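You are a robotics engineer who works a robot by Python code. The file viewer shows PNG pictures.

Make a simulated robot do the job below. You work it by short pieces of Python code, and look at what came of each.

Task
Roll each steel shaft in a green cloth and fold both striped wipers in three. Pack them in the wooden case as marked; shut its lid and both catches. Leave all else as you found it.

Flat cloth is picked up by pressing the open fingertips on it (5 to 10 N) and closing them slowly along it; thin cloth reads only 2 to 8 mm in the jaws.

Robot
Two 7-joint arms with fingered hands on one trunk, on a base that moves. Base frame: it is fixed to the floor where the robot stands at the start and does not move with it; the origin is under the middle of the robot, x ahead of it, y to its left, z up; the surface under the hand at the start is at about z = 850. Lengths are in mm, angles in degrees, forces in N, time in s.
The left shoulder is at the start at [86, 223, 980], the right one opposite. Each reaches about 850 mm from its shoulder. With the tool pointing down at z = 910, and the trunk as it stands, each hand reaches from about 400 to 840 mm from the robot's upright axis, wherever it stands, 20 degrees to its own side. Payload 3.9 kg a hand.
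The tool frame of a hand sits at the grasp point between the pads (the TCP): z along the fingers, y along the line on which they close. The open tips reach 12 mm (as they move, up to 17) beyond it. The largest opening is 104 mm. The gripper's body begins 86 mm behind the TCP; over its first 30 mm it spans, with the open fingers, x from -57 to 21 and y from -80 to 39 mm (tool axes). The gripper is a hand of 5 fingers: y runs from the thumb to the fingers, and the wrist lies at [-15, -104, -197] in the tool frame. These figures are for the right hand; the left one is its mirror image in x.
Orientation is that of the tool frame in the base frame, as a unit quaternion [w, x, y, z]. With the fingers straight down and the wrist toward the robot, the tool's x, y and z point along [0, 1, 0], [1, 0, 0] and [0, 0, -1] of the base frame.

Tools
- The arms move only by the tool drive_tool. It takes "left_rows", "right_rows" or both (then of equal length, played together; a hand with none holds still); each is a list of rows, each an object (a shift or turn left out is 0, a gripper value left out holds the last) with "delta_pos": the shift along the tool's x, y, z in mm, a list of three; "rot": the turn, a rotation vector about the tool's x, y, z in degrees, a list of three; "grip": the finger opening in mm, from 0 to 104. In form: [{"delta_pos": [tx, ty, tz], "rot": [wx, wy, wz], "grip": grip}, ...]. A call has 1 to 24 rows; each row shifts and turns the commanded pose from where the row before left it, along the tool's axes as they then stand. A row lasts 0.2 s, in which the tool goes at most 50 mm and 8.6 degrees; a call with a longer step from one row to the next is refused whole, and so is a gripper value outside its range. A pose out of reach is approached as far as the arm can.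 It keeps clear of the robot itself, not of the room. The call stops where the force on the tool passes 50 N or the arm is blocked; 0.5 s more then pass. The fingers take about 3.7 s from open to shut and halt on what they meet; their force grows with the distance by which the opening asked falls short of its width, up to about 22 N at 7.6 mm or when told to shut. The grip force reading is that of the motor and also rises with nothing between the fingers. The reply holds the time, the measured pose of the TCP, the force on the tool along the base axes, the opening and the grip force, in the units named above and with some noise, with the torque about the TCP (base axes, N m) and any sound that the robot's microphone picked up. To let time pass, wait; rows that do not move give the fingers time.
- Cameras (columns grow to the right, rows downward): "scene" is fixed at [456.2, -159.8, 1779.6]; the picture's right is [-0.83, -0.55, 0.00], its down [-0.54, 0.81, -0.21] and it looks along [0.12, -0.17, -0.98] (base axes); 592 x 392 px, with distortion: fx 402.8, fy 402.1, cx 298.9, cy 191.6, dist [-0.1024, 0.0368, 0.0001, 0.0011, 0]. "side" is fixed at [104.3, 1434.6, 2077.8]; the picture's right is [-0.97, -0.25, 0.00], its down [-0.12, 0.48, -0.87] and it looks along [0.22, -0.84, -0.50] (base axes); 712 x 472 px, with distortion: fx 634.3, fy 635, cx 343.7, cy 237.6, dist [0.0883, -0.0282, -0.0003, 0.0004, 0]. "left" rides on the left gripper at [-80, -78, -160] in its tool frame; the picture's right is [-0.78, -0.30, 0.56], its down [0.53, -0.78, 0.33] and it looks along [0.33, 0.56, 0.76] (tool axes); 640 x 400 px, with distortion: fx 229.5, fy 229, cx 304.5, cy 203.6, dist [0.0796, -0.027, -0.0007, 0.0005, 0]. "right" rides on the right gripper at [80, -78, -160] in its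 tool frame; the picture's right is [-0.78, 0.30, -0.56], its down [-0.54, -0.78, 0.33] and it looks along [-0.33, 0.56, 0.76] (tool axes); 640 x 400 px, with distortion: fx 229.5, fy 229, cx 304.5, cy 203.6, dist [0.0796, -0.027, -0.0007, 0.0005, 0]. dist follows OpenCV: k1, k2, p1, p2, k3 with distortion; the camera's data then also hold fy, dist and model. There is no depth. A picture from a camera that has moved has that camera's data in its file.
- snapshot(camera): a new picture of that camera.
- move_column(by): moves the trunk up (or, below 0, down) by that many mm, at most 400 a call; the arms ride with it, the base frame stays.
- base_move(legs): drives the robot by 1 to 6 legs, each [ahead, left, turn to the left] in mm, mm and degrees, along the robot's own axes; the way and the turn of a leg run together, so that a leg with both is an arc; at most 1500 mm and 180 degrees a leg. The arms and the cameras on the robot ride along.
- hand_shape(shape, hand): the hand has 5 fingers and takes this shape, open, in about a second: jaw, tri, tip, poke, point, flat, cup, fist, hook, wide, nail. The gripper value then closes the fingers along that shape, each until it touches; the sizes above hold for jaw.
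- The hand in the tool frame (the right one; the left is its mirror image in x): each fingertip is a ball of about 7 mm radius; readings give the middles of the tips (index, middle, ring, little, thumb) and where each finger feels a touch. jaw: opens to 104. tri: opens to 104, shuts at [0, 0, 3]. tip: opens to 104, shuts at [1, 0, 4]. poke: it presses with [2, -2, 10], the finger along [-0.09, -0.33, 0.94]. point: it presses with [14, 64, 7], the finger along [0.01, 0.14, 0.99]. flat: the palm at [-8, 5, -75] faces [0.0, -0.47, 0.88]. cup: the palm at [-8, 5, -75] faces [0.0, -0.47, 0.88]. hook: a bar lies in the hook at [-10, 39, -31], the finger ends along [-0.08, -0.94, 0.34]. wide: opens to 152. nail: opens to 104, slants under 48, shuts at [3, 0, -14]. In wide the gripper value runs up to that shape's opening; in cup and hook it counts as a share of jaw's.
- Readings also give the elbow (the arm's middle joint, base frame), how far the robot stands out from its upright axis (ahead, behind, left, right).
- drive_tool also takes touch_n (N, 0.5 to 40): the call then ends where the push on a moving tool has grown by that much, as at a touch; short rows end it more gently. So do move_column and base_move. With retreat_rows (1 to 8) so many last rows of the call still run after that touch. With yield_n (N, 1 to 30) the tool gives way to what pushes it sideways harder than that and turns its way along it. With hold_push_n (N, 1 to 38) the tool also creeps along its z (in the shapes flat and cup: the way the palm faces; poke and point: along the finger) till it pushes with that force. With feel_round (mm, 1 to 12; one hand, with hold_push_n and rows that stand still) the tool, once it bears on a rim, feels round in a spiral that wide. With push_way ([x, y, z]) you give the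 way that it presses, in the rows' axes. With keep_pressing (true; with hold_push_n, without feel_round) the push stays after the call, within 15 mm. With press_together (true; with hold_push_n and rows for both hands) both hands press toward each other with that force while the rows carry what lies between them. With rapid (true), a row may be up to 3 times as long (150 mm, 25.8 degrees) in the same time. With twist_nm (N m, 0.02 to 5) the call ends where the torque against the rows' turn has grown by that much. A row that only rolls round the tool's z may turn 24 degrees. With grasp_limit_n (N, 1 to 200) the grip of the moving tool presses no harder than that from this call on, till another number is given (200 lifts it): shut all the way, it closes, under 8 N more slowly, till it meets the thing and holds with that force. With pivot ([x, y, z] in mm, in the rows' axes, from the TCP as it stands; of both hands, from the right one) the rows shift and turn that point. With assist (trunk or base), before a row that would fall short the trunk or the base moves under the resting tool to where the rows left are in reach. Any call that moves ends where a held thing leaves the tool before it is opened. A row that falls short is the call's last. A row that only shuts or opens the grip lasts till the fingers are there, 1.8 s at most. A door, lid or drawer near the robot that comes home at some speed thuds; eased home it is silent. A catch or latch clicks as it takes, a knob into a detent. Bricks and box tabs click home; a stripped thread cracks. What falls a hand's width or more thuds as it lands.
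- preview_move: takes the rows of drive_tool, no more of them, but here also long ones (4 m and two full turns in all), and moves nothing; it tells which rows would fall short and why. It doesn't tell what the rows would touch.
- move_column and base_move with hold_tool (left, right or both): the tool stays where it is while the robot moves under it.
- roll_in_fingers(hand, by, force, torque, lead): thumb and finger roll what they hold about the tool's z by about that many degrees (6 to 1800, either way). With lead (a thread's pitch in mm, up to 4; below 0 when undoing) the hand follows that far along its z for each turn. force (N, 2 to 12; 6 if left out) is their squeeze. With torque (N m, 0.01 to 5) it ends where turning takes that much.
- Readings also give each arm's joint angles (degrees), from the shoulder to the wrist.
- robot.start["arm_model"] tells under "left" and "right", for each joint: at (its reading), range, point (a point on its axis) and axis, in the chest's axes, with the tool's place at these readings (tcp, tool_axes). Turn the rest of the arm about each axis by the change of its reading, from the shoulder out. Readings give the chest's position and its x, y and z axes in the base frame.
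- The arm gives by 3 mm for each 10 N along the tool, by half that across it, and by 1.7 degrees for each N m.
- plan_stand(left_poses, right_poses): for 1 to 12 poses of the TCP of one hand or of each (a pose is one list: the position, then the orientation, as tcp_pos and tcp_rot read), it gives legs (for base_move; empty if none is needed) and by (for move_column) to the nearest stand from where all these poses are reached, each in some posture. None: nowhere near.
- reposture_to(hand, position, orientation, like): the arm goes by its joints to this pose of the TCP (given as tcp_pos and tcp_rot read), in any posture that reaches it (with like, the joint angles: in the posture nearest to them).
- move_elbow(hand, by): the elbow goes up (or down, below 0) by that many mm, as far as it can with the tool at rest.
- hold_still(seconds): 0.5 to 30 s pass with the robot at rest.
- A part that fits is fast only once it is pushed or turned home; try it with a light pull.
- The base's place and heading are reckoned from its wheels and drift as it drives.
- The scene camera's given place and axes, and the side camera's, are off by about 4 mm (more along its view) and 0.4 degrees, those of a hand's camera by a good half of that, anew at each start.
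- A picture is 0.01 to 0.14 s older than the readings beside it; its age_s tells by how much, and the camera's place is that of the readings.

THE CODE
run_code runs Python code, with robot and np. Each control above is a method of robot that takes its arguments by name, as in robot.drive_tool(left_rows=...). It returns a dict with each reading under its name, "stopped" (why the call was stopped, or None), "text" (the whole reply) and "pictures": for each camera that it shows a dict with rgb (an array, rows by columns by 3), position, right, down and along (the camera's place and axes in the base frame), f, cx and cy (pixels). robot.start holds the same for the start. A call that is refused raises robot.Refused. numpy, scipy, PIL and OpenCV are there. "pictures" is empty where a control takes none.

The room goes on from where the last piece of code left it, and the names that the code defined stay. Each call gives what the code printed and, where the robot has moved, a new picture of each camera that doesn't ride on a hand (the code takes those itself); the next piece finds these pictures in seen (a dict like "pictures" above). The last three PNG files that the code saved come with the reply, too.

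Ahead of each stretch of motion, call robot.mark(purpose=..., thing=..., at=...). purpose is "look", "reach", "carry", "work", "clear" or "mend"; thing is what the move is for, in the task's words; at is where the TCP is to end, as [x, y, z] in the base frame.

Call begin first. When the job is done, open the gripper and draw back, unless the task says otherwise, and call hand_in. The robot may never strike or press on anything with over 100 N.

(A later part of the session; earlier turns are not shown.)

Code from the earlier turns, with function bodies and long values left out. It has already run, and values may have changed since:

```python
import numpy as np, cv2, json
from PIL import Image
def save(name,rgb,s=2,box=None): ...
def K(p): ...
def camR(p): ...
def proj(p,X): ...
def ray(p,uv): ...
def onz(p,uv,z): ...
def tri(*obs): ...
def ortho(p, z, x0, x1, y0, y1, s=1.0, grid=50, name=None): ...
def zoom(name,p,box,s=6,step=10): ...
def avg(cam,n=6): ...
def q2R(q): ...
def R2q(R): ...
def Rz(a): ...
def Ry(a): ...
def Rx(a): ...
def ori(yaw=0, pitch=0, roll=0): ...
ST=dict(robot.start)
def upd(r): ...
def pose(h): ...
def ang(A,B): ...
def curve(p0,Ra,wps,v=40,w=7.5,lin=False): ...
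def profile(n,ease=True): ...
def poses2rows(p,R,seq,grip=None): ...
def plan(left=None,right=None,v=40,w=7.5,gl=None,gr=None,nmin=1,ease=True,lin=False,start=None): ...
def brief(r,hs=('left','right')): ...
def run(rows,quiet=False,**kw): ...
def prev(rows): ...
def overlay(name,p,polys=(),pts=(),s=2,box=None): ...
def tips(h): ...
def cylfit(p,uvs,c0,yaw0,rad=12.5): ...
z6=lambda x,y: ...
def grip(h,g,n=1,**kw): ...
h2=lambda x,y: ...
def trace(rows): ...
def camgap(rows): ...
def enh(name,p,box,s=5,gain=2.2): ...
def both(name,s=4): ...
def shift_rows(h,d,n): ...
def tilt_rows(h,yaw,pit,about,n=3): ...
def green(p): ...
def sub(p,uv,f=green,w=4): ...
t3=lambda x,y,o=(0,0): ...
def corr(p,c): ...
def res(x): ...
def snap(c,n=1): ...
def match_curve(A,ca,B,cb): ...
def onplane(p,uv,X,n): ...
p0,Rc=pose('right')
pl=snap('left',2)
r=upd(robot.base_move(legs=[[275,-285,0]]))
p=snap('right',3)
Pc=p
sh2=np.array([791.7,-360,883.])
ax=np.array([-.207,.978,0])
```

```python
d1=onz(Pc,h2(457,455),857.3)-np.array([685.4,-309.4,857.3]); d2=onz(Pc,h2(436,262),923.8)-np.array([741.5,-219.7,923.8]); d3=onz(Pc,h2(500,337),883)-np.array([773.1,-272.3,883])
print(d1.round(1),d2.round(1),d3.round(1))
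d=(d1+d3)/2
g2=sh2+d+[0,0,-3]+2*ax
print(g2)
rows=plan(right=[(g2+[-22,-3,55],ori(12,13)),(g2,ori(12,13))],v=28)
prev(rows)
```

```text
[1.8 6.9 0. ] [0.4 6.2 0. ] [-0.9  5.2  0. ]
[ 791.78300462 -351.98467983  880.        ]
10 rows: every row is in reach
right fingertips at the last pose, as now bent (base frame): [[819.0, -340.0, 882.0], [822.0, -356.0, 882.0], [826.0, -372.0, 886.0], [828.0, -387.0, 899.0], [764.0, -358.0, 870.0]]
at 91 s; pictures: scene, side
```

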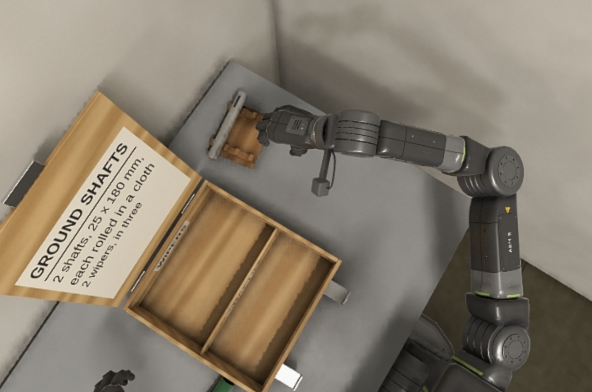

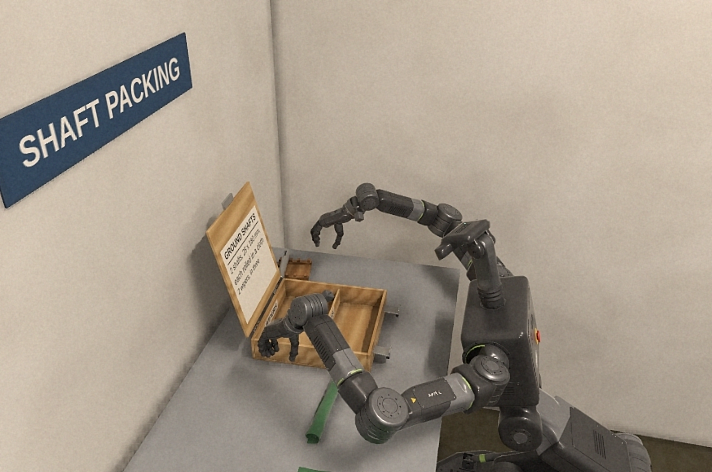

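```python
robot.mark(purpose='reach',thing='steel shaft',at=list(g2))
r=run(plan(right=[(g2+[-22,-3,60],ori(12,13)),(g2+[-4,-1,24],ori(12,13)),(g2,ori(12,13))],v=28))
r=grip('right',0,2)
print(ST['right_fingertips'])
robot.mark(purpose='carry',thing='steel shaft',at=[560,-110,1005])
p0,Rc=pose('right')
r=run(plan(right=[(p0+[-2,0,22],Rc),(p0+[-15,0,55],Rc)],v=18))
print(ST['right_fingertips'])
p=snap('right'); save('a.png',p['rgb'],2)
```

```text
t 93.2 stopped: None base [-23.4, -38.5, -0.1] trunk [-117.0, 274.0]
  right [791.9, -351.7, 880.4] ypr [12.  12.9 -0.1] F [0.1, 0.6, 0.8] T [-0.09, 0.09, -0.04] w 43.0 gf 0.2 j [108.  32. -78.  40.  85. -50.  -5.] el [351.0, -418.0, 1002.0]
   | right joints allow a turn about the tool's z of: [70.0, -10.0]
t 94.9 stopped: None base [-23.4, -38.5, -0.1] trunk [-117.0, 274.0]
  right [792.0, -351.5, 879.3] ypr [12.2 12.8 -0.1] F [0.4, 0.7, 0.7] T [-0.09, 0.06, 0.07] w 19.1 gf 21.4 j [108.  32. -78.  40.  85. -50.  -6.] el [350.0, -418.0, 1001.0]
   | left_mean force: [0.29, -0.23, -0.05]
   | right_mean force: [0.49, 0.53, 0.85]
   | right_touch: [[6.5, 12.2, 3.1], [-11.5, 12.7, 1.8], [-27.9, 11.4, -0.8], [-43.3, 9.9, -8.5], [-0.4, -12.0, 1.2]]
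   | right joints allow a turn about the tool's z of: [70.0, -10.0]
[[6.0, 15.8, 4.3], [-11.0, 17.1, 3.0], [-27.7, 17.1, -0.3], [-43.1, 15.2, -12.0], [-0.1, -15.5, 2.9]]
t 97.1 stopped: None base [-23.4, -38.5, -0.1] trunk [-117.0, 274.0]
  right [776.3, -352.2, 934.9] ypr [12.  12.8  0. ] F [0.2, 0.4, -6.1] T [-0.06, 0.09, -0.02] w 17.9 gf 22.0 j [114.  34. -80.  45.  86. -55.  -2.] el [341.0, -429.0, 1029.0]
   | right_touch: [[5.8, 12.6, 3.1], [-11.5, 12.5, 2.1], [-27.3, 11.0, -0.8], -, [-0.2, -11.7, 1.6]]
   | right joints allow a turn about the tool's z of: [80.0, -20.0]
[[5.8, 17.1, 4.3], [-11.4, 16.1, 2.2], [-26.9, 16.3, 0.2], [-42.5, 14.4, -11.5], [0.5, -16.1, 3.0]]
at 97 s; pictures: scene, side, a.png
```

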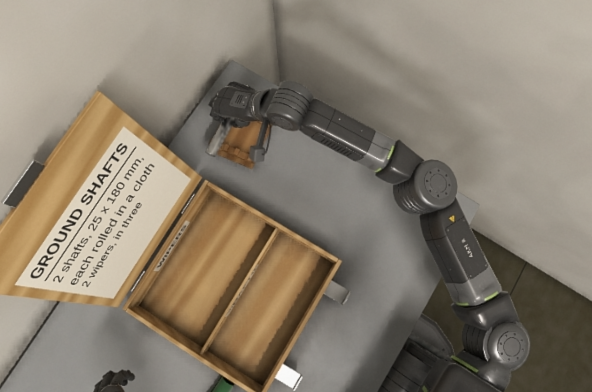

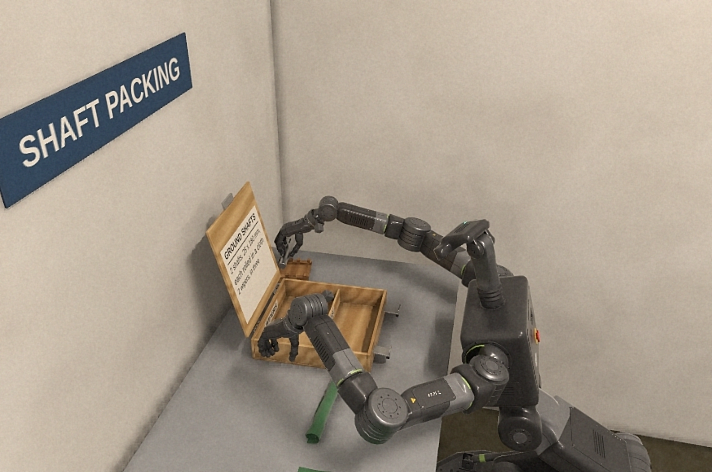

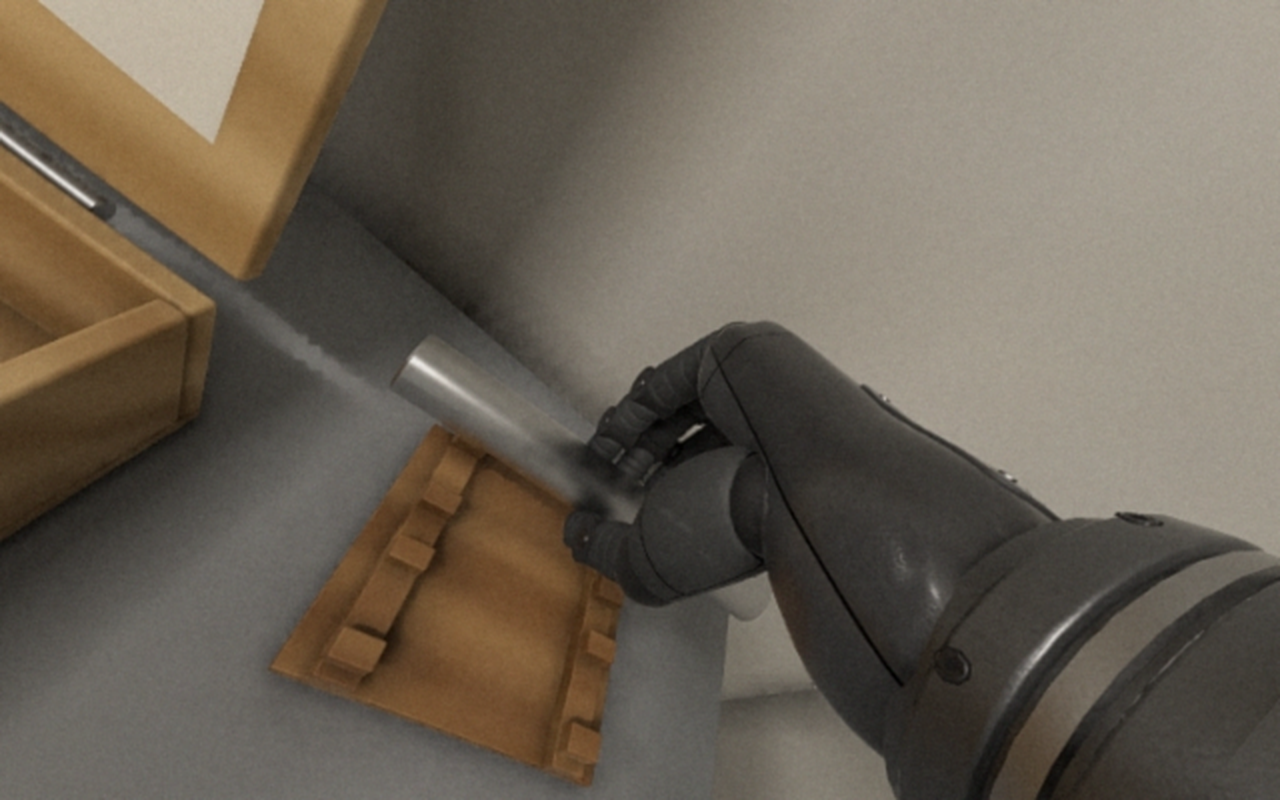

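```python
robot.mark(purpose='carry',thing='steel shaft',at=[270,495,1005])
r=run(plan(right=[([690,-325,990],ori(10,8)),([542,-108,1005],ori(0,0))],left=[([477,212,1060],ori(-15,0))],v=36))
r=upd(robot.base_move(legs=[[-265,290,0],[0,318,0]])); brief(r)
print(ST['right_fingertips'])
Pr2=snap('right',3); Pl2=snap('left',3)
save('a.png',Pr2['rgb'],2); save('b.png',Pl2['rgb'],2)
a=ortho(Pr2,852,130,560,380,780,1.7,50); b=ortho(Pl2,852,130,560,380,780,1.7,50)
Image.fromarray(np.hstack([b,a])).save('c.png')
```

```text
t 100.9 stopped: None base [-23.4, -38.5, -0.1] trunk [-117.0, 274.0]
  left [476.8, 212.8, 1059.9] ypr [-15.    0.   -0.2] F [-0.2, -0.3, 0.1] T [0.05, -0.02, 0.04] w 41.4 gf 0.0 j [ 132.   57.  -71.  104.  -86.   96. -146.] el [233.0, 450.1, 1077.0]
  right [542.2, -108.1, 1004.5] ypr [ 0.   0.2 -0.1] F [0.4, 0.0, -6.0] T [0.0, 0.11, 0.01] w 17.0 gf 22.2 j [132.  27. -85.  96.  81. -91.  68.] el [329.0, -396.0, 1120.0]
   | right_touch: [[6.2, 12.5, 2.7], [-10.9, 11.6, 2.6], [-28.4, 11.9, -1.3], -, [-0.5, -11.9, 2.0]]
   | left joints allow a turn about the tool's z of: [20.0, -130.0]
   | right joints allow a turn about the tool's z of: [100.0, -130.0]
t 105.6 stopped: None base [-284.7, 569.8, 0.3] trunk [-118.0, 273.0]
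  left [212.3, 821.9, 1059.8] ypr [-14.8   0.   -0.3] F [-0.1, -0.3, 0.0] T [0.04, -0.01, 0.04] w 41.4 gf 0.0 j [ 132.   57.  -71.  104.  -86.   96. -146.] el [-32.0, 1057.0, 1077.0]
  right [278.7, 501.1, 1004.4] ypr [ 0.2  0.2 -0.1] F [0.0, 0.1, -6.2] T [0.0, 0.03, 0.01] w 17.2 gf 21.7 j [132.  27. -85.  96.  81. -91.  68.] el [67.0, 212.0, 1120.0]
   | right_touch: [[5.6, 12.2, 2.8], [-10.5, 11.8, 3.0], [-27.3, 10.9, -0.7], -, [0.0, -12.3, 1.6]]
[[5.1, 17.3, 4.0], [-11.3, 15.9, 3.9], [-27.2, 16.5, -0.5], [-42.5, 14.4, -11.5], [-0.2, -16.5, 2.7]]
at 106 s; pictures: scene, side, a.png, b.png, c.png
```

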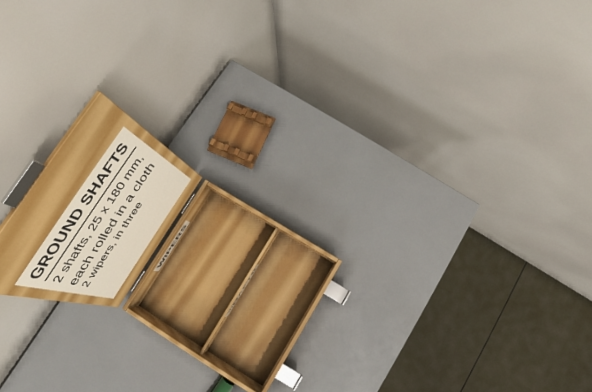

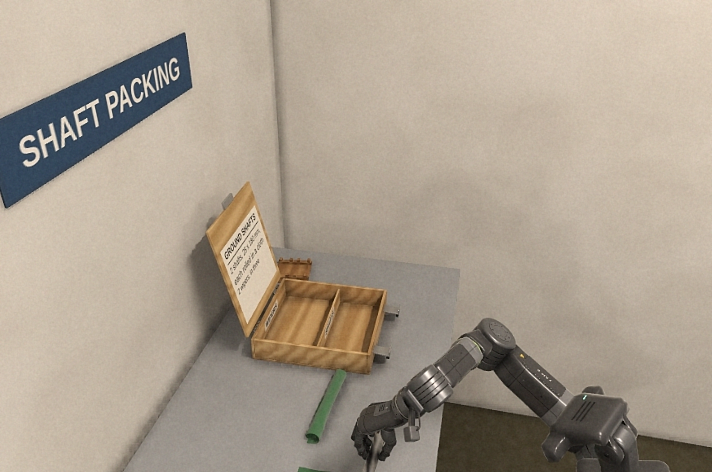

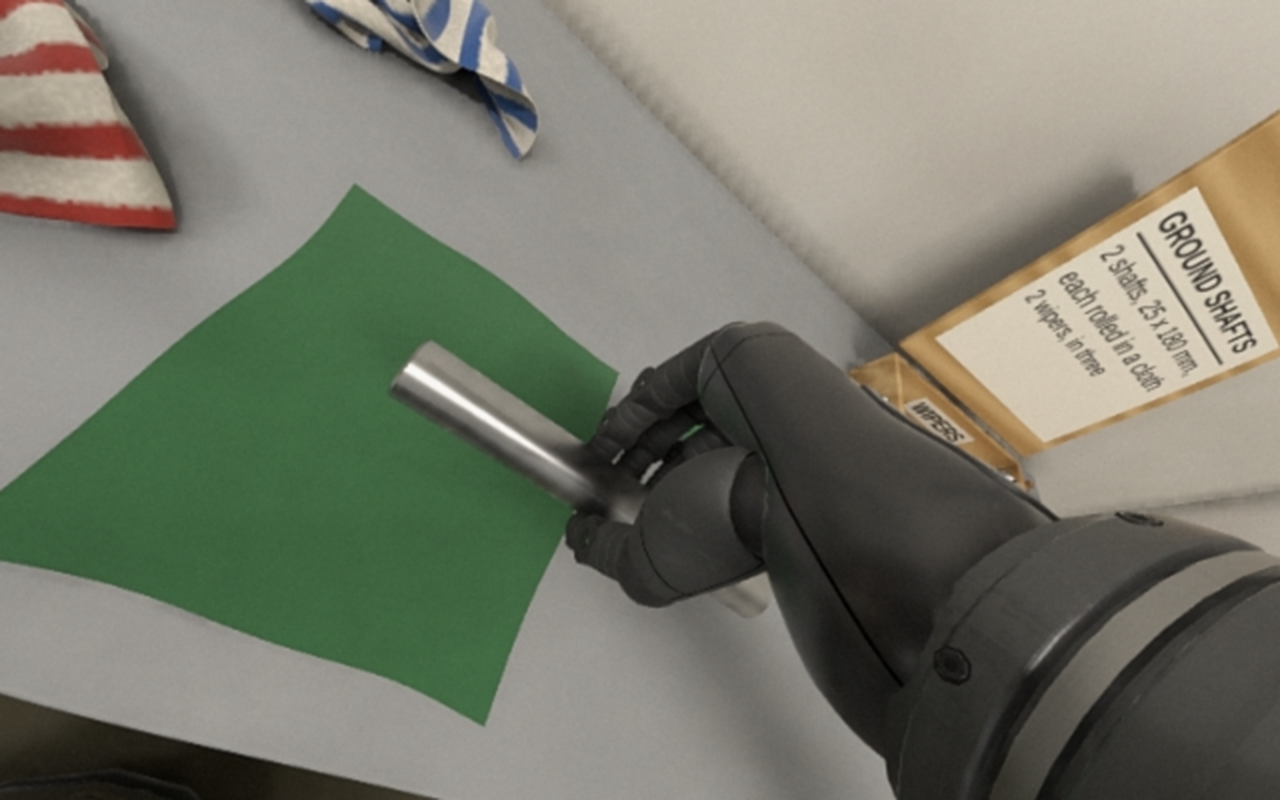

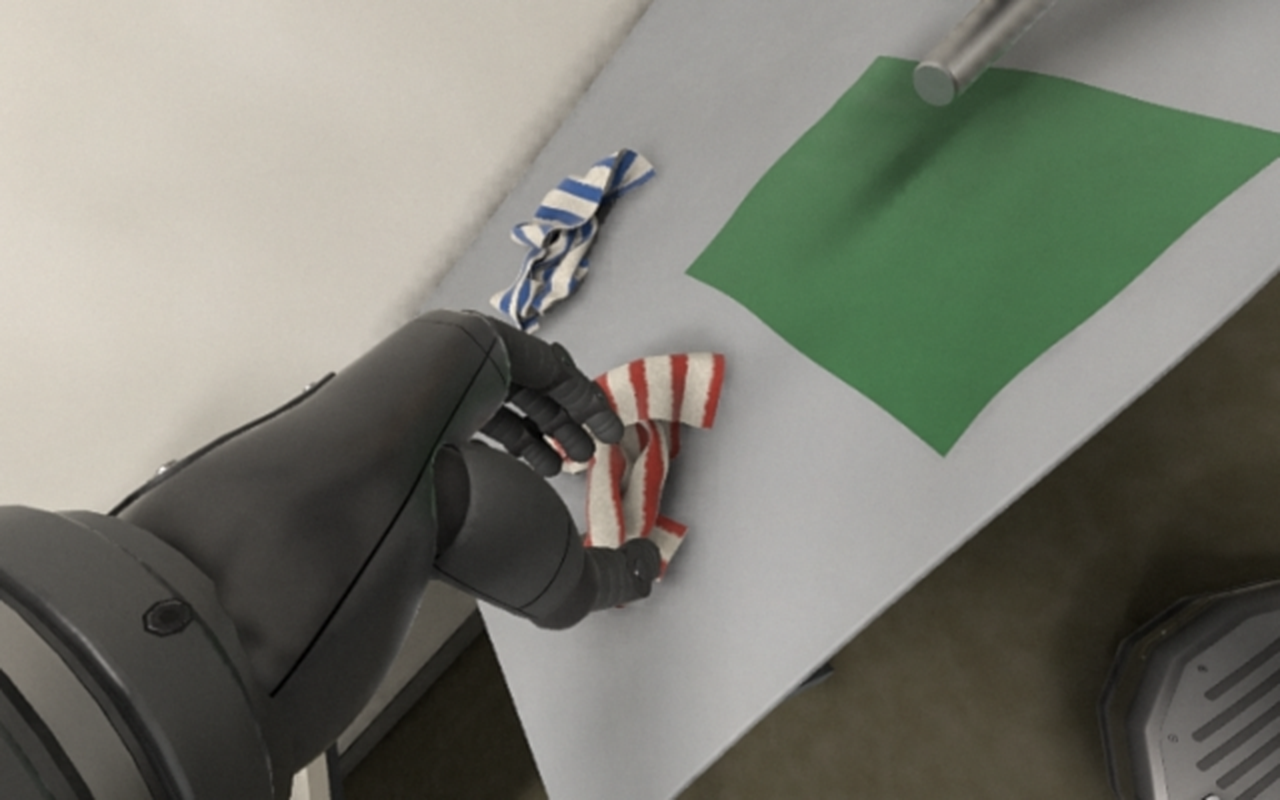

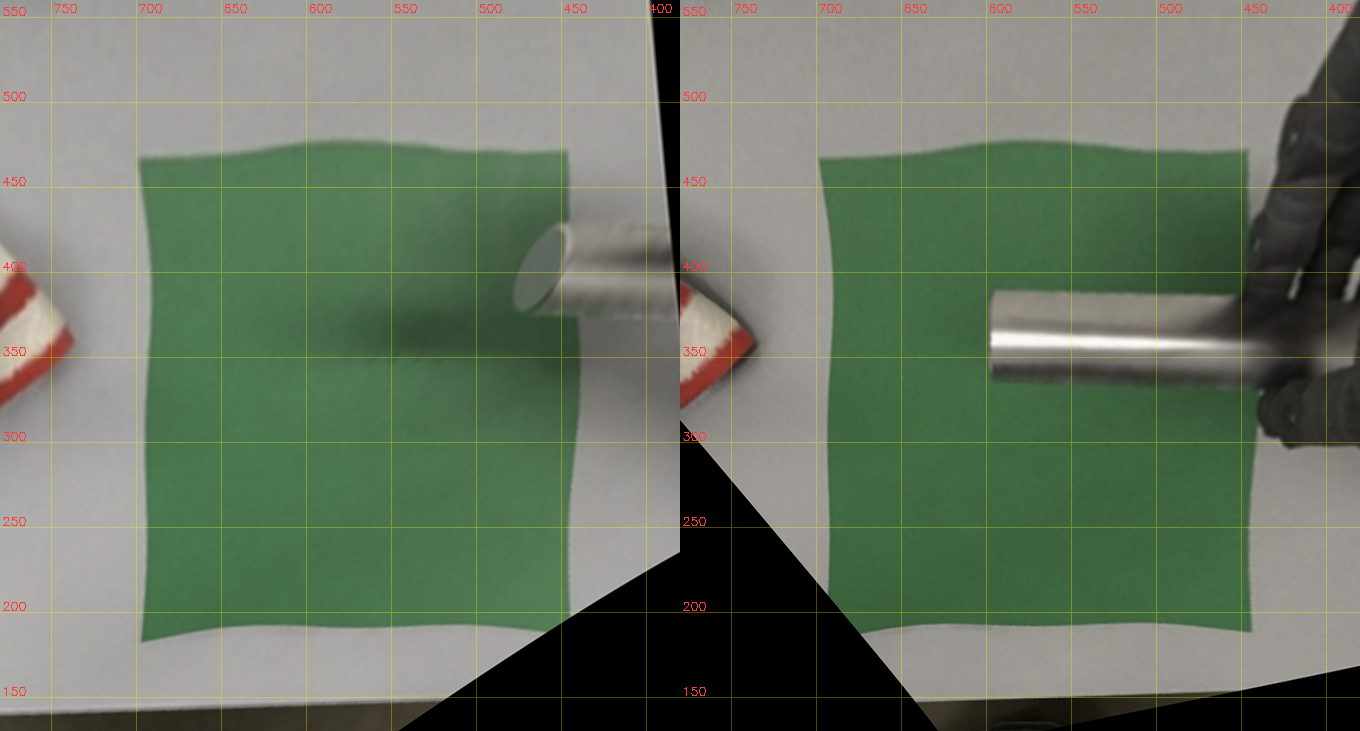

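```python
e=tri((Pr2,h2(409,365)),(Pl2,h2(934,84))); p0,Rc=pose('right'); et=Rc.T@(e[0]-p0); print(e,et)
ty=570+90-et[0]; print(ty)
robot.mark(purpose='carry',thing='steel shaft',at=[289,ty,863])
r=run(plan(right=[([288,ty-6,925],ori(2,0)),([289,ty,872],ori(2.2,0))],v=32))
r=run({'right_rows':[{'delta_pos':[0,0,2.5]}]*6},touch_n=2.5)
robot.mark(purpose='clear',thing='steel shaft',at=[289,ty,864])
r=run({'right_rows':[{'delta_pos':[0,0,-.8],'grip':20},{'grip':26},{'grip':32},{}]})
p=snap('right'); pl=snap('left')
a=ortho(p,864.5,150,520,400,740,2,50); b=ortho(pl,864.5,150,520,400,740,2,50)
Image.fromarray(np.hstack([b,a])).save('c.png')
```

```text
(array([ 283.2,  588.6, 1004.2]), array([0.1, 0.1])) [87.4871302   4.74687883  0.09586528]
572.5128697965899
t 107.3 stopped: None base [-284.7, 569.9, 0.3] trunk [-118.0, 273.0]
  right [289.4, 572.0, 871.0] ypr [ 2.3 -0.2 -0.3] F [-0.1, 0.6, -6.3] T [-0.08, 0.02, -0.04] w 17.2 gf 22.0 j [120.  19. -93.  98.  68. -82.  79.] el [105.0, 259.0, 1066.0]
   | right_touch: [[6.7, 12.7, 2.7], [-11.1, 11.7, 3.1], [-26.6, 10.6, -1.5], -, [-0.4, -12.1, 2.1]]
   | right joints allow a turn about the tool's z of: [100.0, -150.0]
t 109.1 stopped: stopped in row 6 (right hand): the force on the tool changed by as much as was asked; the commanded pose now lies on the row's line, as far along as the tool got base [-284.7, 569.9, 0.3] trunk [-118.0, 273.0]
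  right [289.0, 572.3, 863.0] ypr [ 2.3 -0.1 -0.2] F [0.2, -0.4, -3.3] T [-0.02, 0.0, -0.03] w 16.1 gf 22.0 j [119.  19. -93.  98.  67. -82.  80.] el [107.1, 259.0, 1061.0]
   | right_touch: [[6.6, 11.4, 3.8], [-11.4, 11.3, 2.8], [-27.2, 11.3, -0.2], -, [0.5, -11.6, 1.7]]
   | right joints allow a turn about the tool's z of: [110.0, -150.0]
t 110.6 stopped: None base [-284.7, 569.9, 0.3] trunk [-118.0, 273.0]
  right [288.8, 571.9, 863.6] ypr [ 2.3 -0.1 -0.2] F [0.0, 0.4, 1.0] T [-0.07, 0.08, -0.03] w 30.6 gf 0.0 j [119.  19. -93.  98.  67. -82.  80.] el [107.1, 259.0, 1061.0]
   | left_mean force: [0.18, -0.16, -0.1]
   | right_mean force: [0.09, 0.3, 0.86]
   | right joints allow a turn about the tool's z of: [100.0, -150.0]
at 111 s; pictures: scene, side, c.png
```

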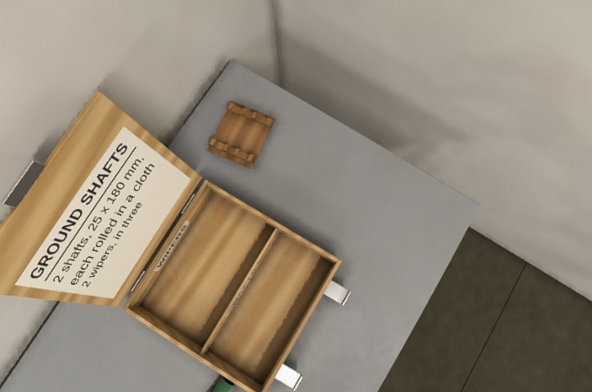

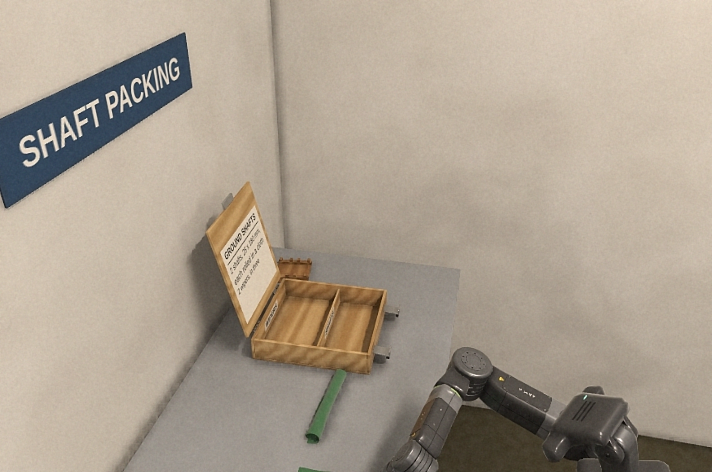

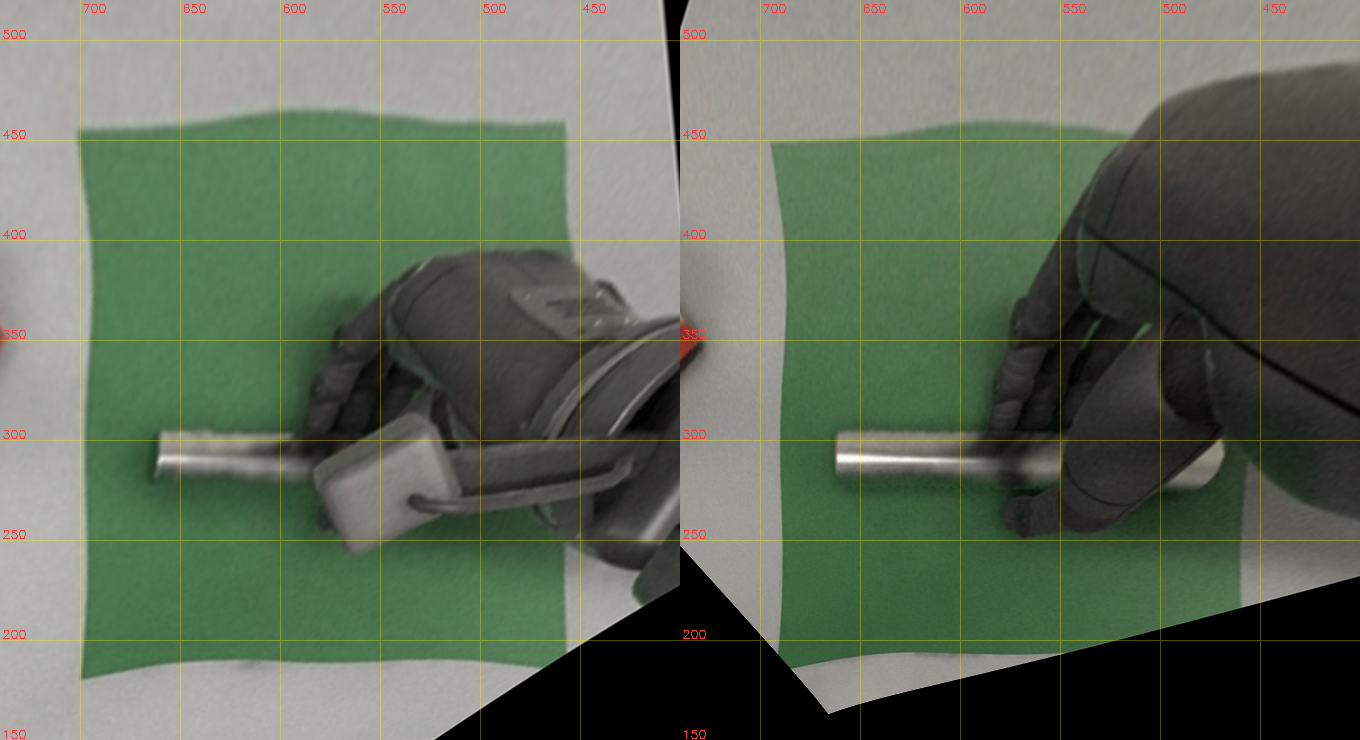

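```python
RR=ori(18,1.5); RL=ori(-18,1.5); th=np.array([0,-31.5,3.2])
tr=np.array([184,464,863.])-RR@th; tl=np.array([180,676,863.])-RL@th; print(tr,tl)
robot.mark(purpose='reach',thing='green cloth',at=list(tr))
p0,Rc=pose('right')
rows=plan(right=[(p0+[0,0,34],Rc),([255,520,912],ori(10,0)),(tr+[1,2,24],RR),(tr,RR)],
          left=[([211,780,990],ori(-16,0)),(tl+[0,12,32],RL),(tl,RL)],v=32,gl=48,gr=48)
print(camgap(rows))
r=run(rows)
dn=[{'delta_pos':[0,0,3]},{},{},{},{}]
r=run({'left_rows':dn,'right_rows':dn},hold_push_n=5)
both('a.png')
cl=[{'delta_pos':[0,2.0,0],'grip':g} for g in (44,40,36,32,28,24,20)]+[{}]
r=run({'left_rows':cl,'right_rows':cl},hold_push_n=5,grasp_limit_n=10)
print(ST['left_fingertips'],ST['right_fingertips'])
both('b.png')
```

```text
[213.86834789 473.70481452 867.02347731] [209.86834789 666.29518548 867.02347731]
[227, 191, 160, 140, 124, 111, 101, 100, 93, 91]
t 113.9 stopped: None base [-284.7, 569.9, 0.3] trunk [-118.0, 273.0]
  left [210.0, 666.3, 866.9] ypr [-18.2   1.6  -0.2] F [0.1, -0.3, 0.3] T [0.06, 0.04, 0.04] w 46.7 gf 0.1 j [ 113.   45.  -83.  125. -112.   79. -116.] el [42.0, 1008.0, 1021.0]
  right [214.0, 473.9, 866.0] ypr [17.9  1.8  0. ] F [0.2, 0.5, 0.8] T [-0.09, 0.07, -0.01] w 46.0 gf 0.1 j [118.  44. -89. 124.  68. -76.  66.] el [41.0, 131.0, 1041.0]
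   | left joints allow a turn about the tool's z of: [40.0, -320.0]
   | right joints allow a turn about the tool's z of: [150.0, -210.0]
t 115.2 stopped: None base [-284.7, 569.9, 0.3] trunk [-118.0, 273.0]
  left [210.3, 666.6, 862.6] ypr [-18.2   1.4  -0.2] F [-0.2, -0.1, 5.6] T [0.05, 0.21, 0.02] w 47.6 gf 0.2 j [ 113.   45.  -83.  125. -113.   79. -116.] el [43.0, 1009.0, 1019.0]
  right [214.3, 474.3, 862.8] ypr [18.   1.6  0.3] F [0.0, 0.2, 5.7] T [-0.14, 0.21, -0.02] w 47.8 gf 0.1 j [118.  44. -89. 124.  68. -75.  66.] el [42.0, 131.0, 1039.0]
   | left_mean force: [-0.17, -0.02, 5.61]
   | left_touch: [-, -, -, -, [-3.9, -35.6, 11.8]]
   | right_mean force: [0.07, 0.23, 6.11]
   | right_touch: [-, -, -, -, [3.6, -36.8, 12.2]]
   | left joints allow a turn about the tool's z of: [40.0, -320.0]
   | right joints allow a turn about the tool's z of: [150.0, -210.0]
t 117.4 stopped: None base [-284.7, 569.9, 0.3] trunk [-118.0, 273.0]
  left [223.8, 661.9, 860.7] ypr [-18.2   2.1  -0.1] F [0.5, -0.3, 7.2] T [-0.01, 0.04, 0.02] w 16.8 gf 1.9 j [ 112.   44.  -84.  122. -114.   78. -117.] el [48.0, 1003.0, 1017.0]
  right [228.1, 478.6, 861.0] ypr [17.9  1.9  0.3] F [0.9, 0.6, 6.0] T [-0.07, 0.05, -0.01] w 15.2 gf 2.1 j [117.  43. -89. 121.  67. -74.  65.] el [48.0, 137.0, 1036.0]
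   | left_touch: [-, -, -, -, [-3.8, -10.3, 10.4]]
   | left joints allow a turn about the tool's z of: [40.0, -320.0]
   | right joints allow a turn about the tool's z of: [150.0, -210.0]
[[-6.1, 11.6, 2.8], [10.6, 15.3, 2.6], [26.8, 12.2, 0.9], [42.1, 14.1, -11.4], [-0.6, -8.0, 0.5]] [[6.2, 11.1, 3.1], [-11.5, 14.0, 3.0], [-26.5, 10.7, 0.0], [-42.7, 12.9, -12.1], [1.1, -7.5, 1.6]]
at 117 s; pictures: scene, side, a.png, b.png
```

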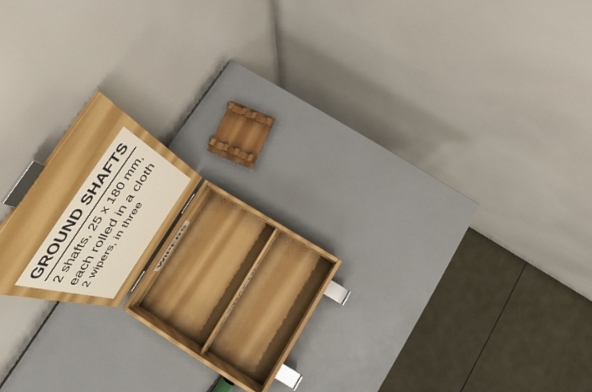

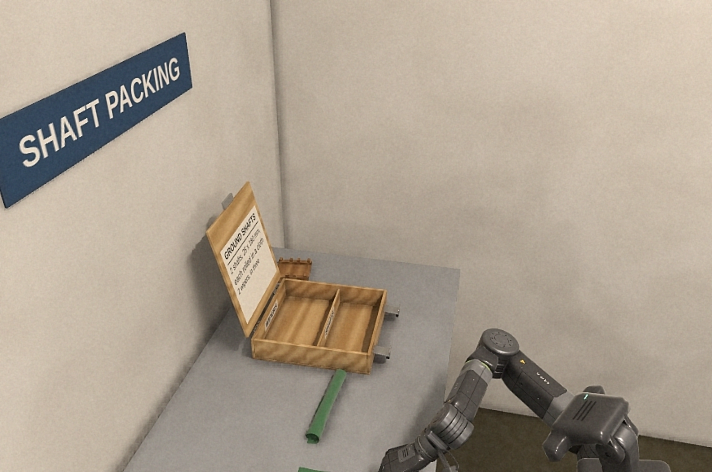

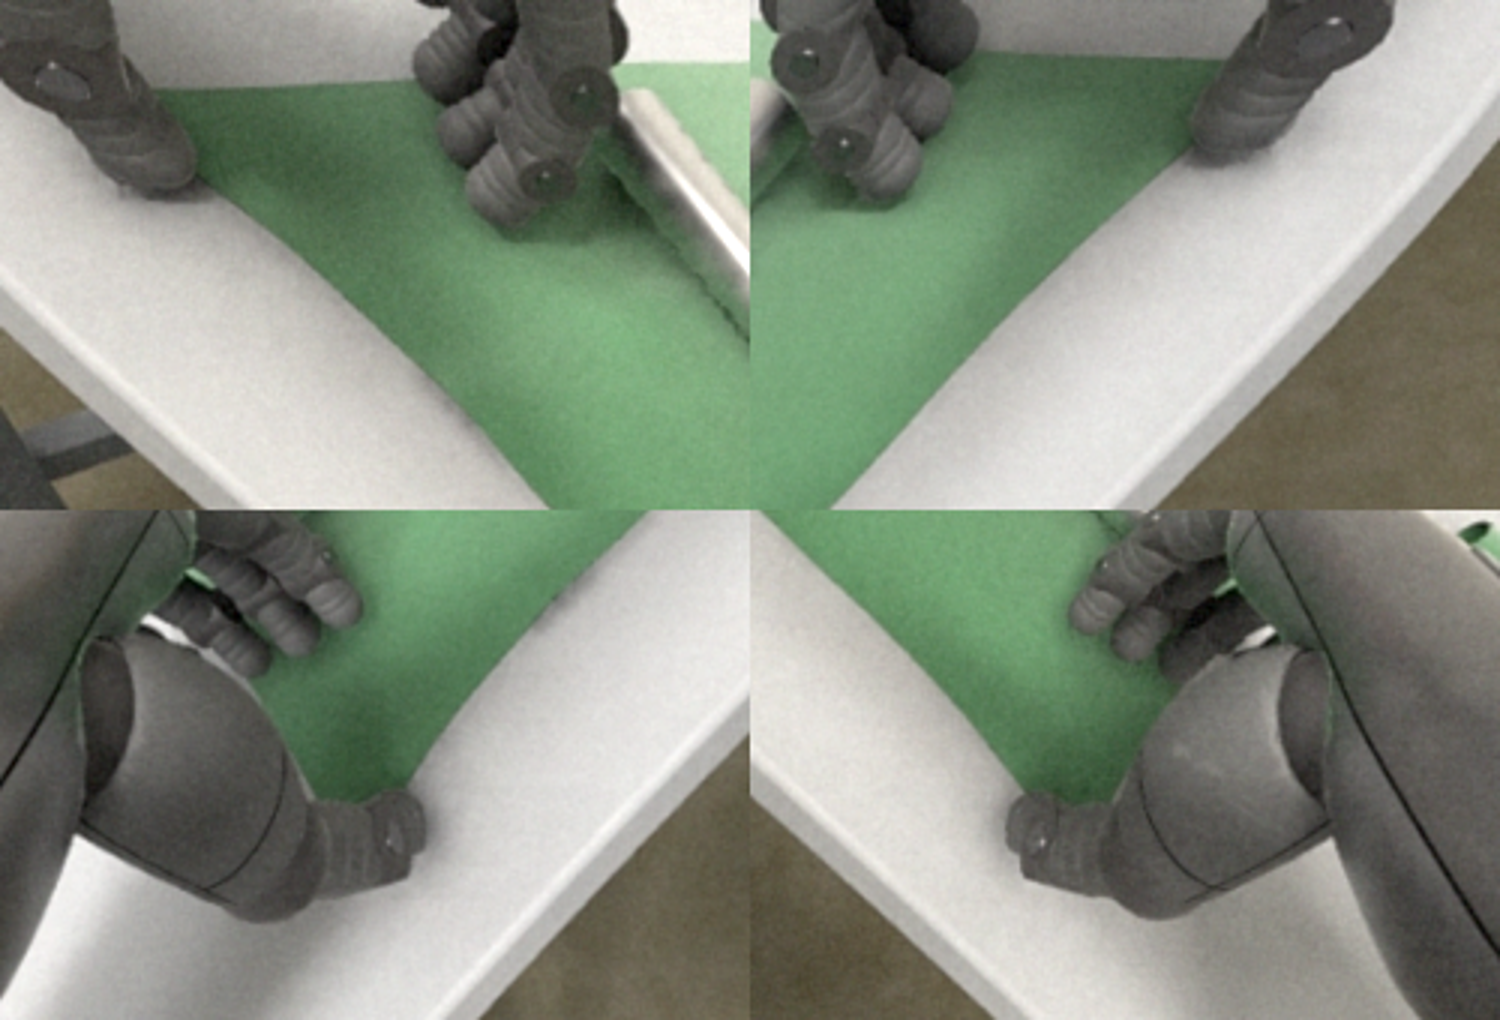

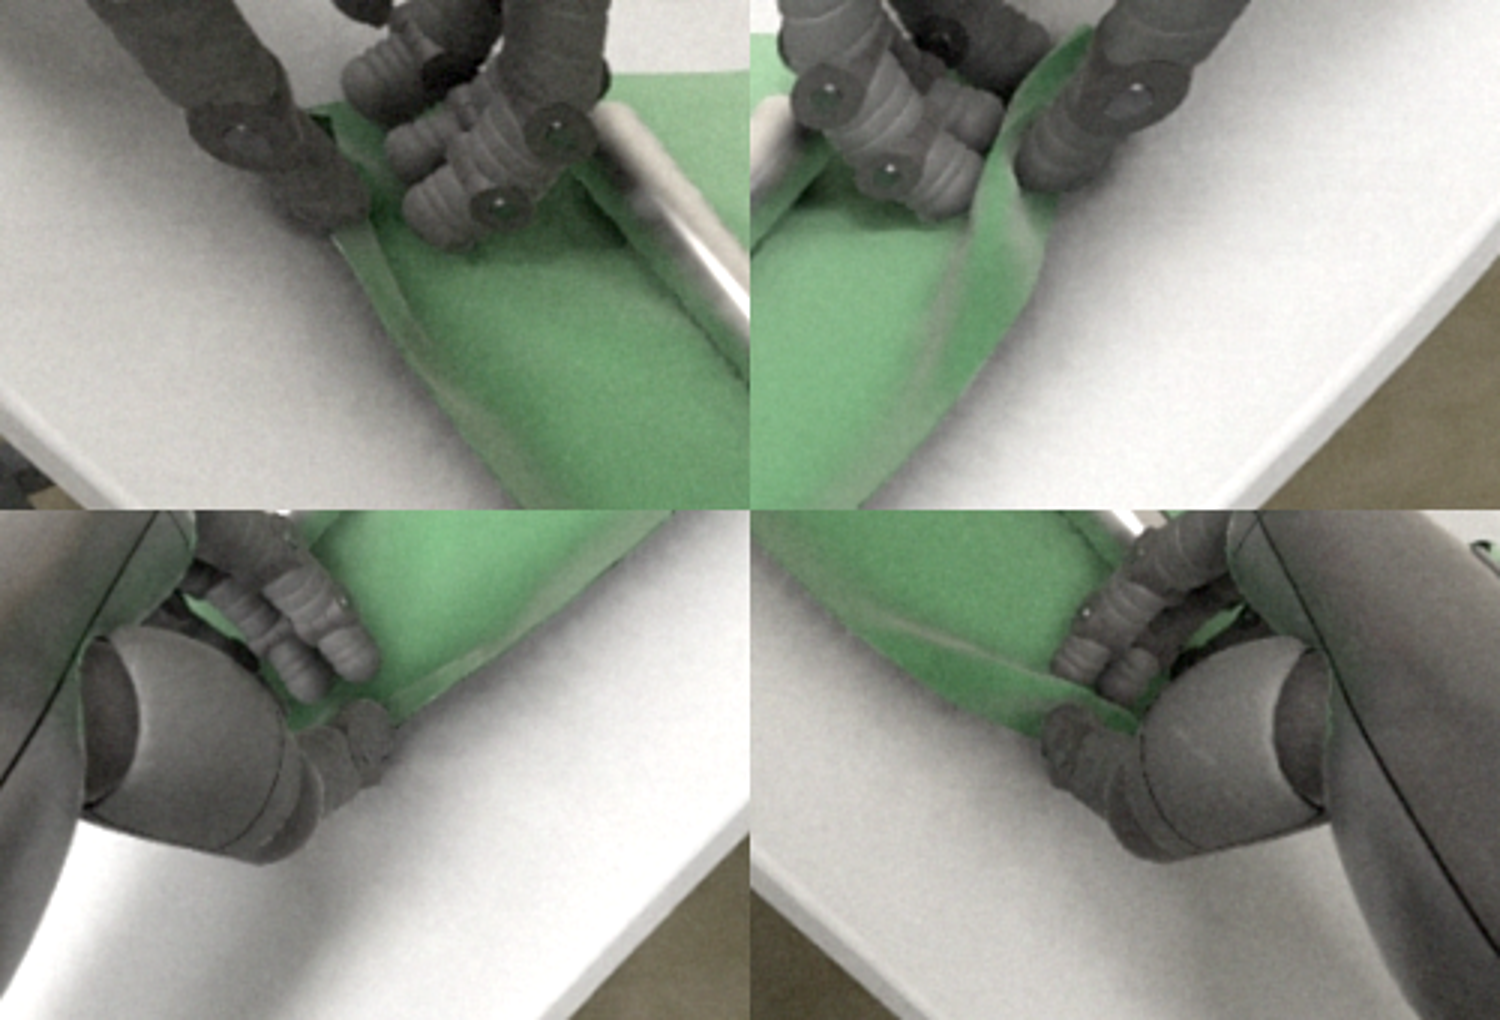

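```python
cl=[{'delta_pos':[0,-1.5,0],'grip':14},{'delta_pos':[0,-1.5,0],'grip':8},{'grip':0},{},{}]
cr=[{'grip':14},{'grip':8},{'grip':0},{},{}]
r=run({'left_rows':cl,'right_rows':cr},hold_push_n=5,grasp_limit_n=9)
robot.mark(purpose='work',thing='green cloth',at=[240,478,886])
pr,Ra=pose('right'); pl_,Rb=pose('left')
r=run(plan(right=[(pr+[1,0,9],Ra),([238,478,886],Ra)],left=[(pl_+[1,0,9],Rb),([235,663,886],Rb)],v=7))
print(ST['left_fingertips'],ST['right_fingertips'])
both('a.png')
```

```text
t 118.9 stopped: None base [-284.7, 569.9, 0.3] trunk [-118.0, 273.0]
  left [222.1, 662.8, 860.8] ypr [-18.2   2.   -0.2] F [1.8, -0.4, 6.0] T [-0.02, 0.0, 0.04] w 8.5 gf 9.3 j [ 112.   44.  -84.  123. -114.   78. -117.] el [47.0, 1004.0, 1017.0]
  right [228.6, 478.2, 861.4] ypr [17.9  1.9  0.3] F [0.4, 0.4, 5.1] T [-0.05, 0.01, -0.03] w 7.6 gf 9.0 j [117.  43. -89. 121.  67. -74.  65.] el [48.0, 137.0, 1036.0]
   | left_mean force: [1.58, -0.63, 4.6]
   | right_mean force: [0.68, 0.85, 4.67]
   | left joints allow a turn about the tool's z of: [40.0, -320.0]
   | right joints allow a turn about the tool's z of: [150.0, -210.0]
t 120.1 stopped: stopped in row 5 (left hand): the held thing left the tool; the commanded pose is now the measured one base [-284.8, 569.9, 0.3] trunk [-118.0, 274.0]
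  left [226.2, 663.4, 875.4] ypr [-18.2   1.7  -0.1] F [0.0, -0.4, -0.1] T [0.05, 0.0, 0.05] w 0.0 gf 3.3 j [ 114.   43.  -82.  121. -112.   79. -118.] el [48.0, 1002.0, 1024.0]
  right [231.5, 478.4, 876.0] ypr [17.9  1.7  0.2] F [0.3, 0.4, 0.3] T [-0.04, 0.05, 0.0] w 6.9 gf 8.7 j [118.  42. -88. 120.  70. -76.  63.] el [48.0, 139.0, 1043.0]
   | left joints allow a turn about the tool's z of: [30.0, -320.0]
   | right joints allow a turn about the tool's z of: [150.0, -210.0]
[[-5.1, 7.4, 5.0], [11.1, 5.5, 4.2], [27.6, 0.3, 1.1], [43.4, 2.1, -11.7], [-0.2, -4.4, 1.6]] [[5.5, 8.5, 4.7], [-10.9, 7.8, 3.5], [-26.7, 4.9, 0.4], [-41.6, 6.0, -12.3], [1.9, -5.2, 0.8]]
at 120 s; pictures: scene, side, a.png
```

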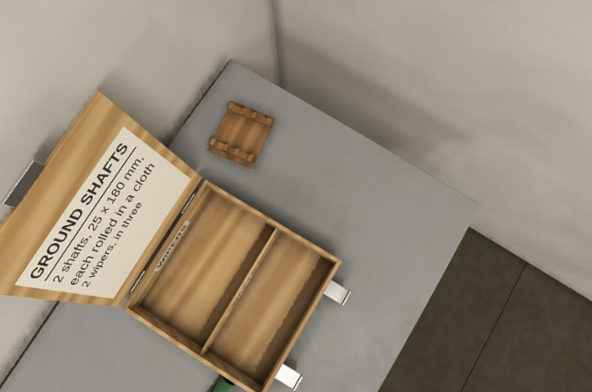

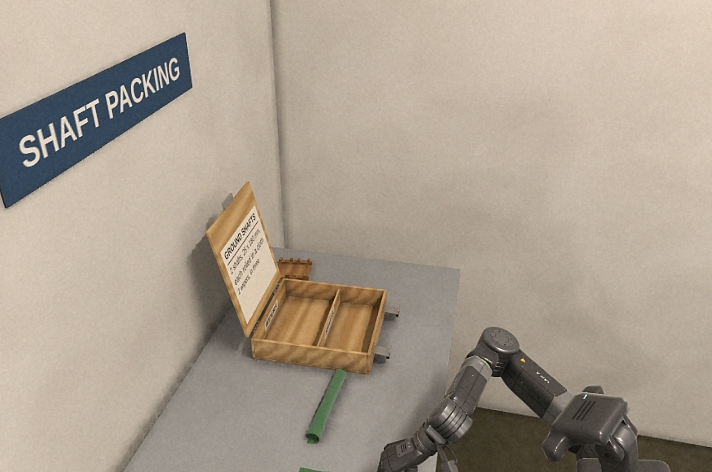

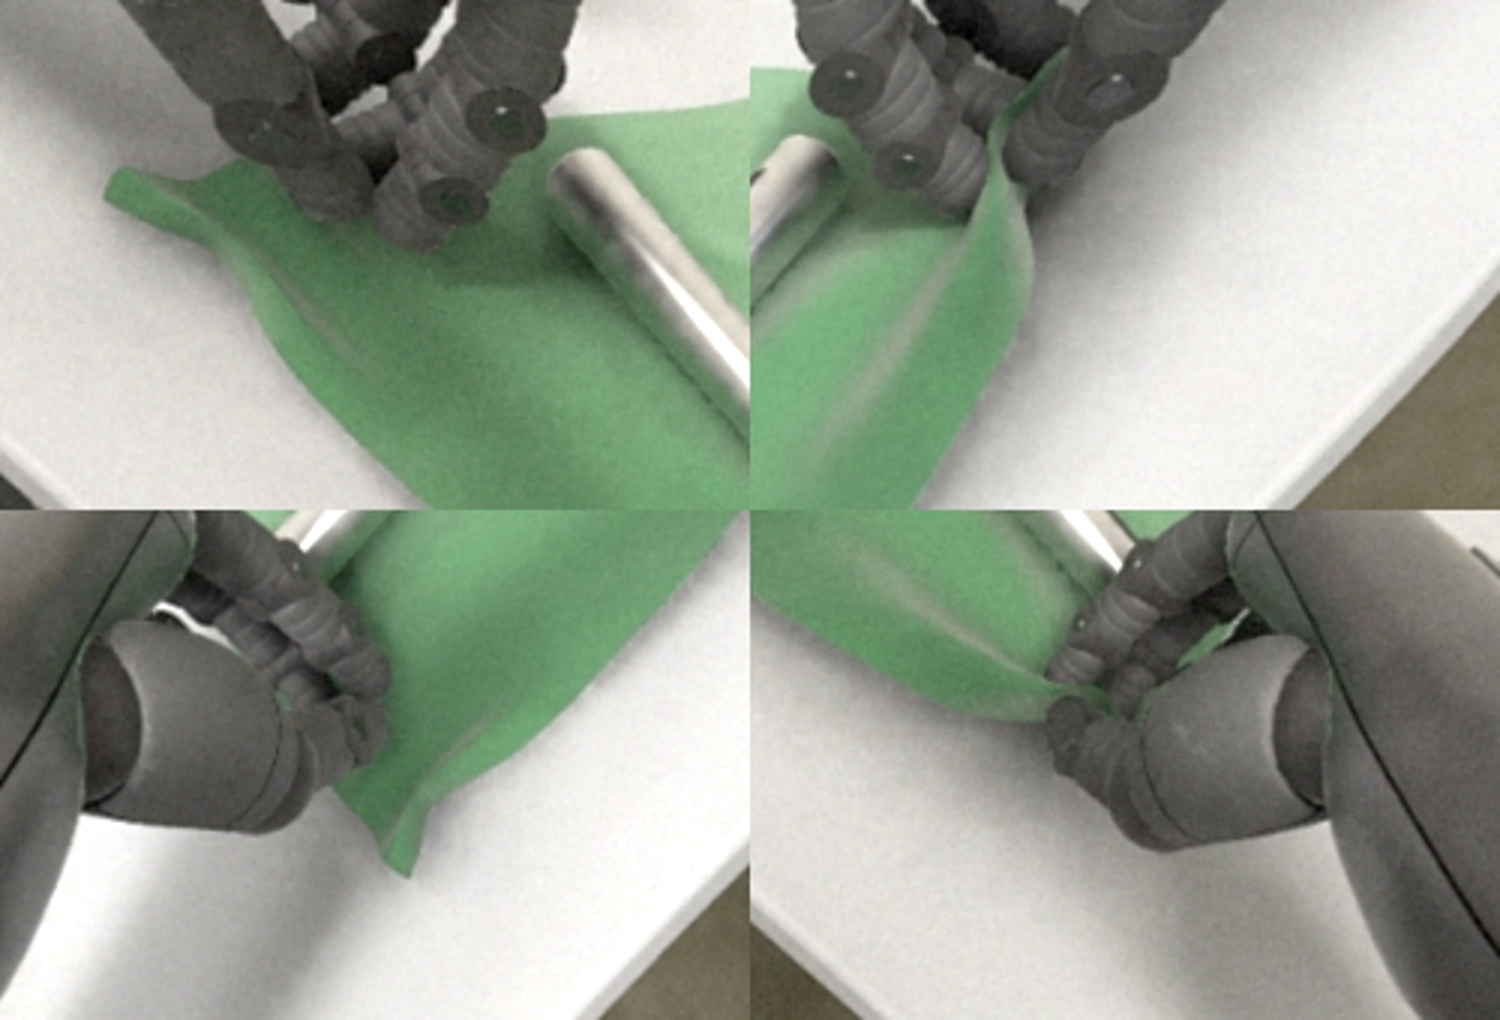

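```python
p=snap('right',3); pl=snap('left',3)
a=ortho(p,853,150,320,560,730,4,10); b=ortho(pl,853,150,320,560,730,4,10)
Image.fromarray(np.hstack([b,a])).save('c.png')
```

```text
at 120 s; pictures: c.png
```

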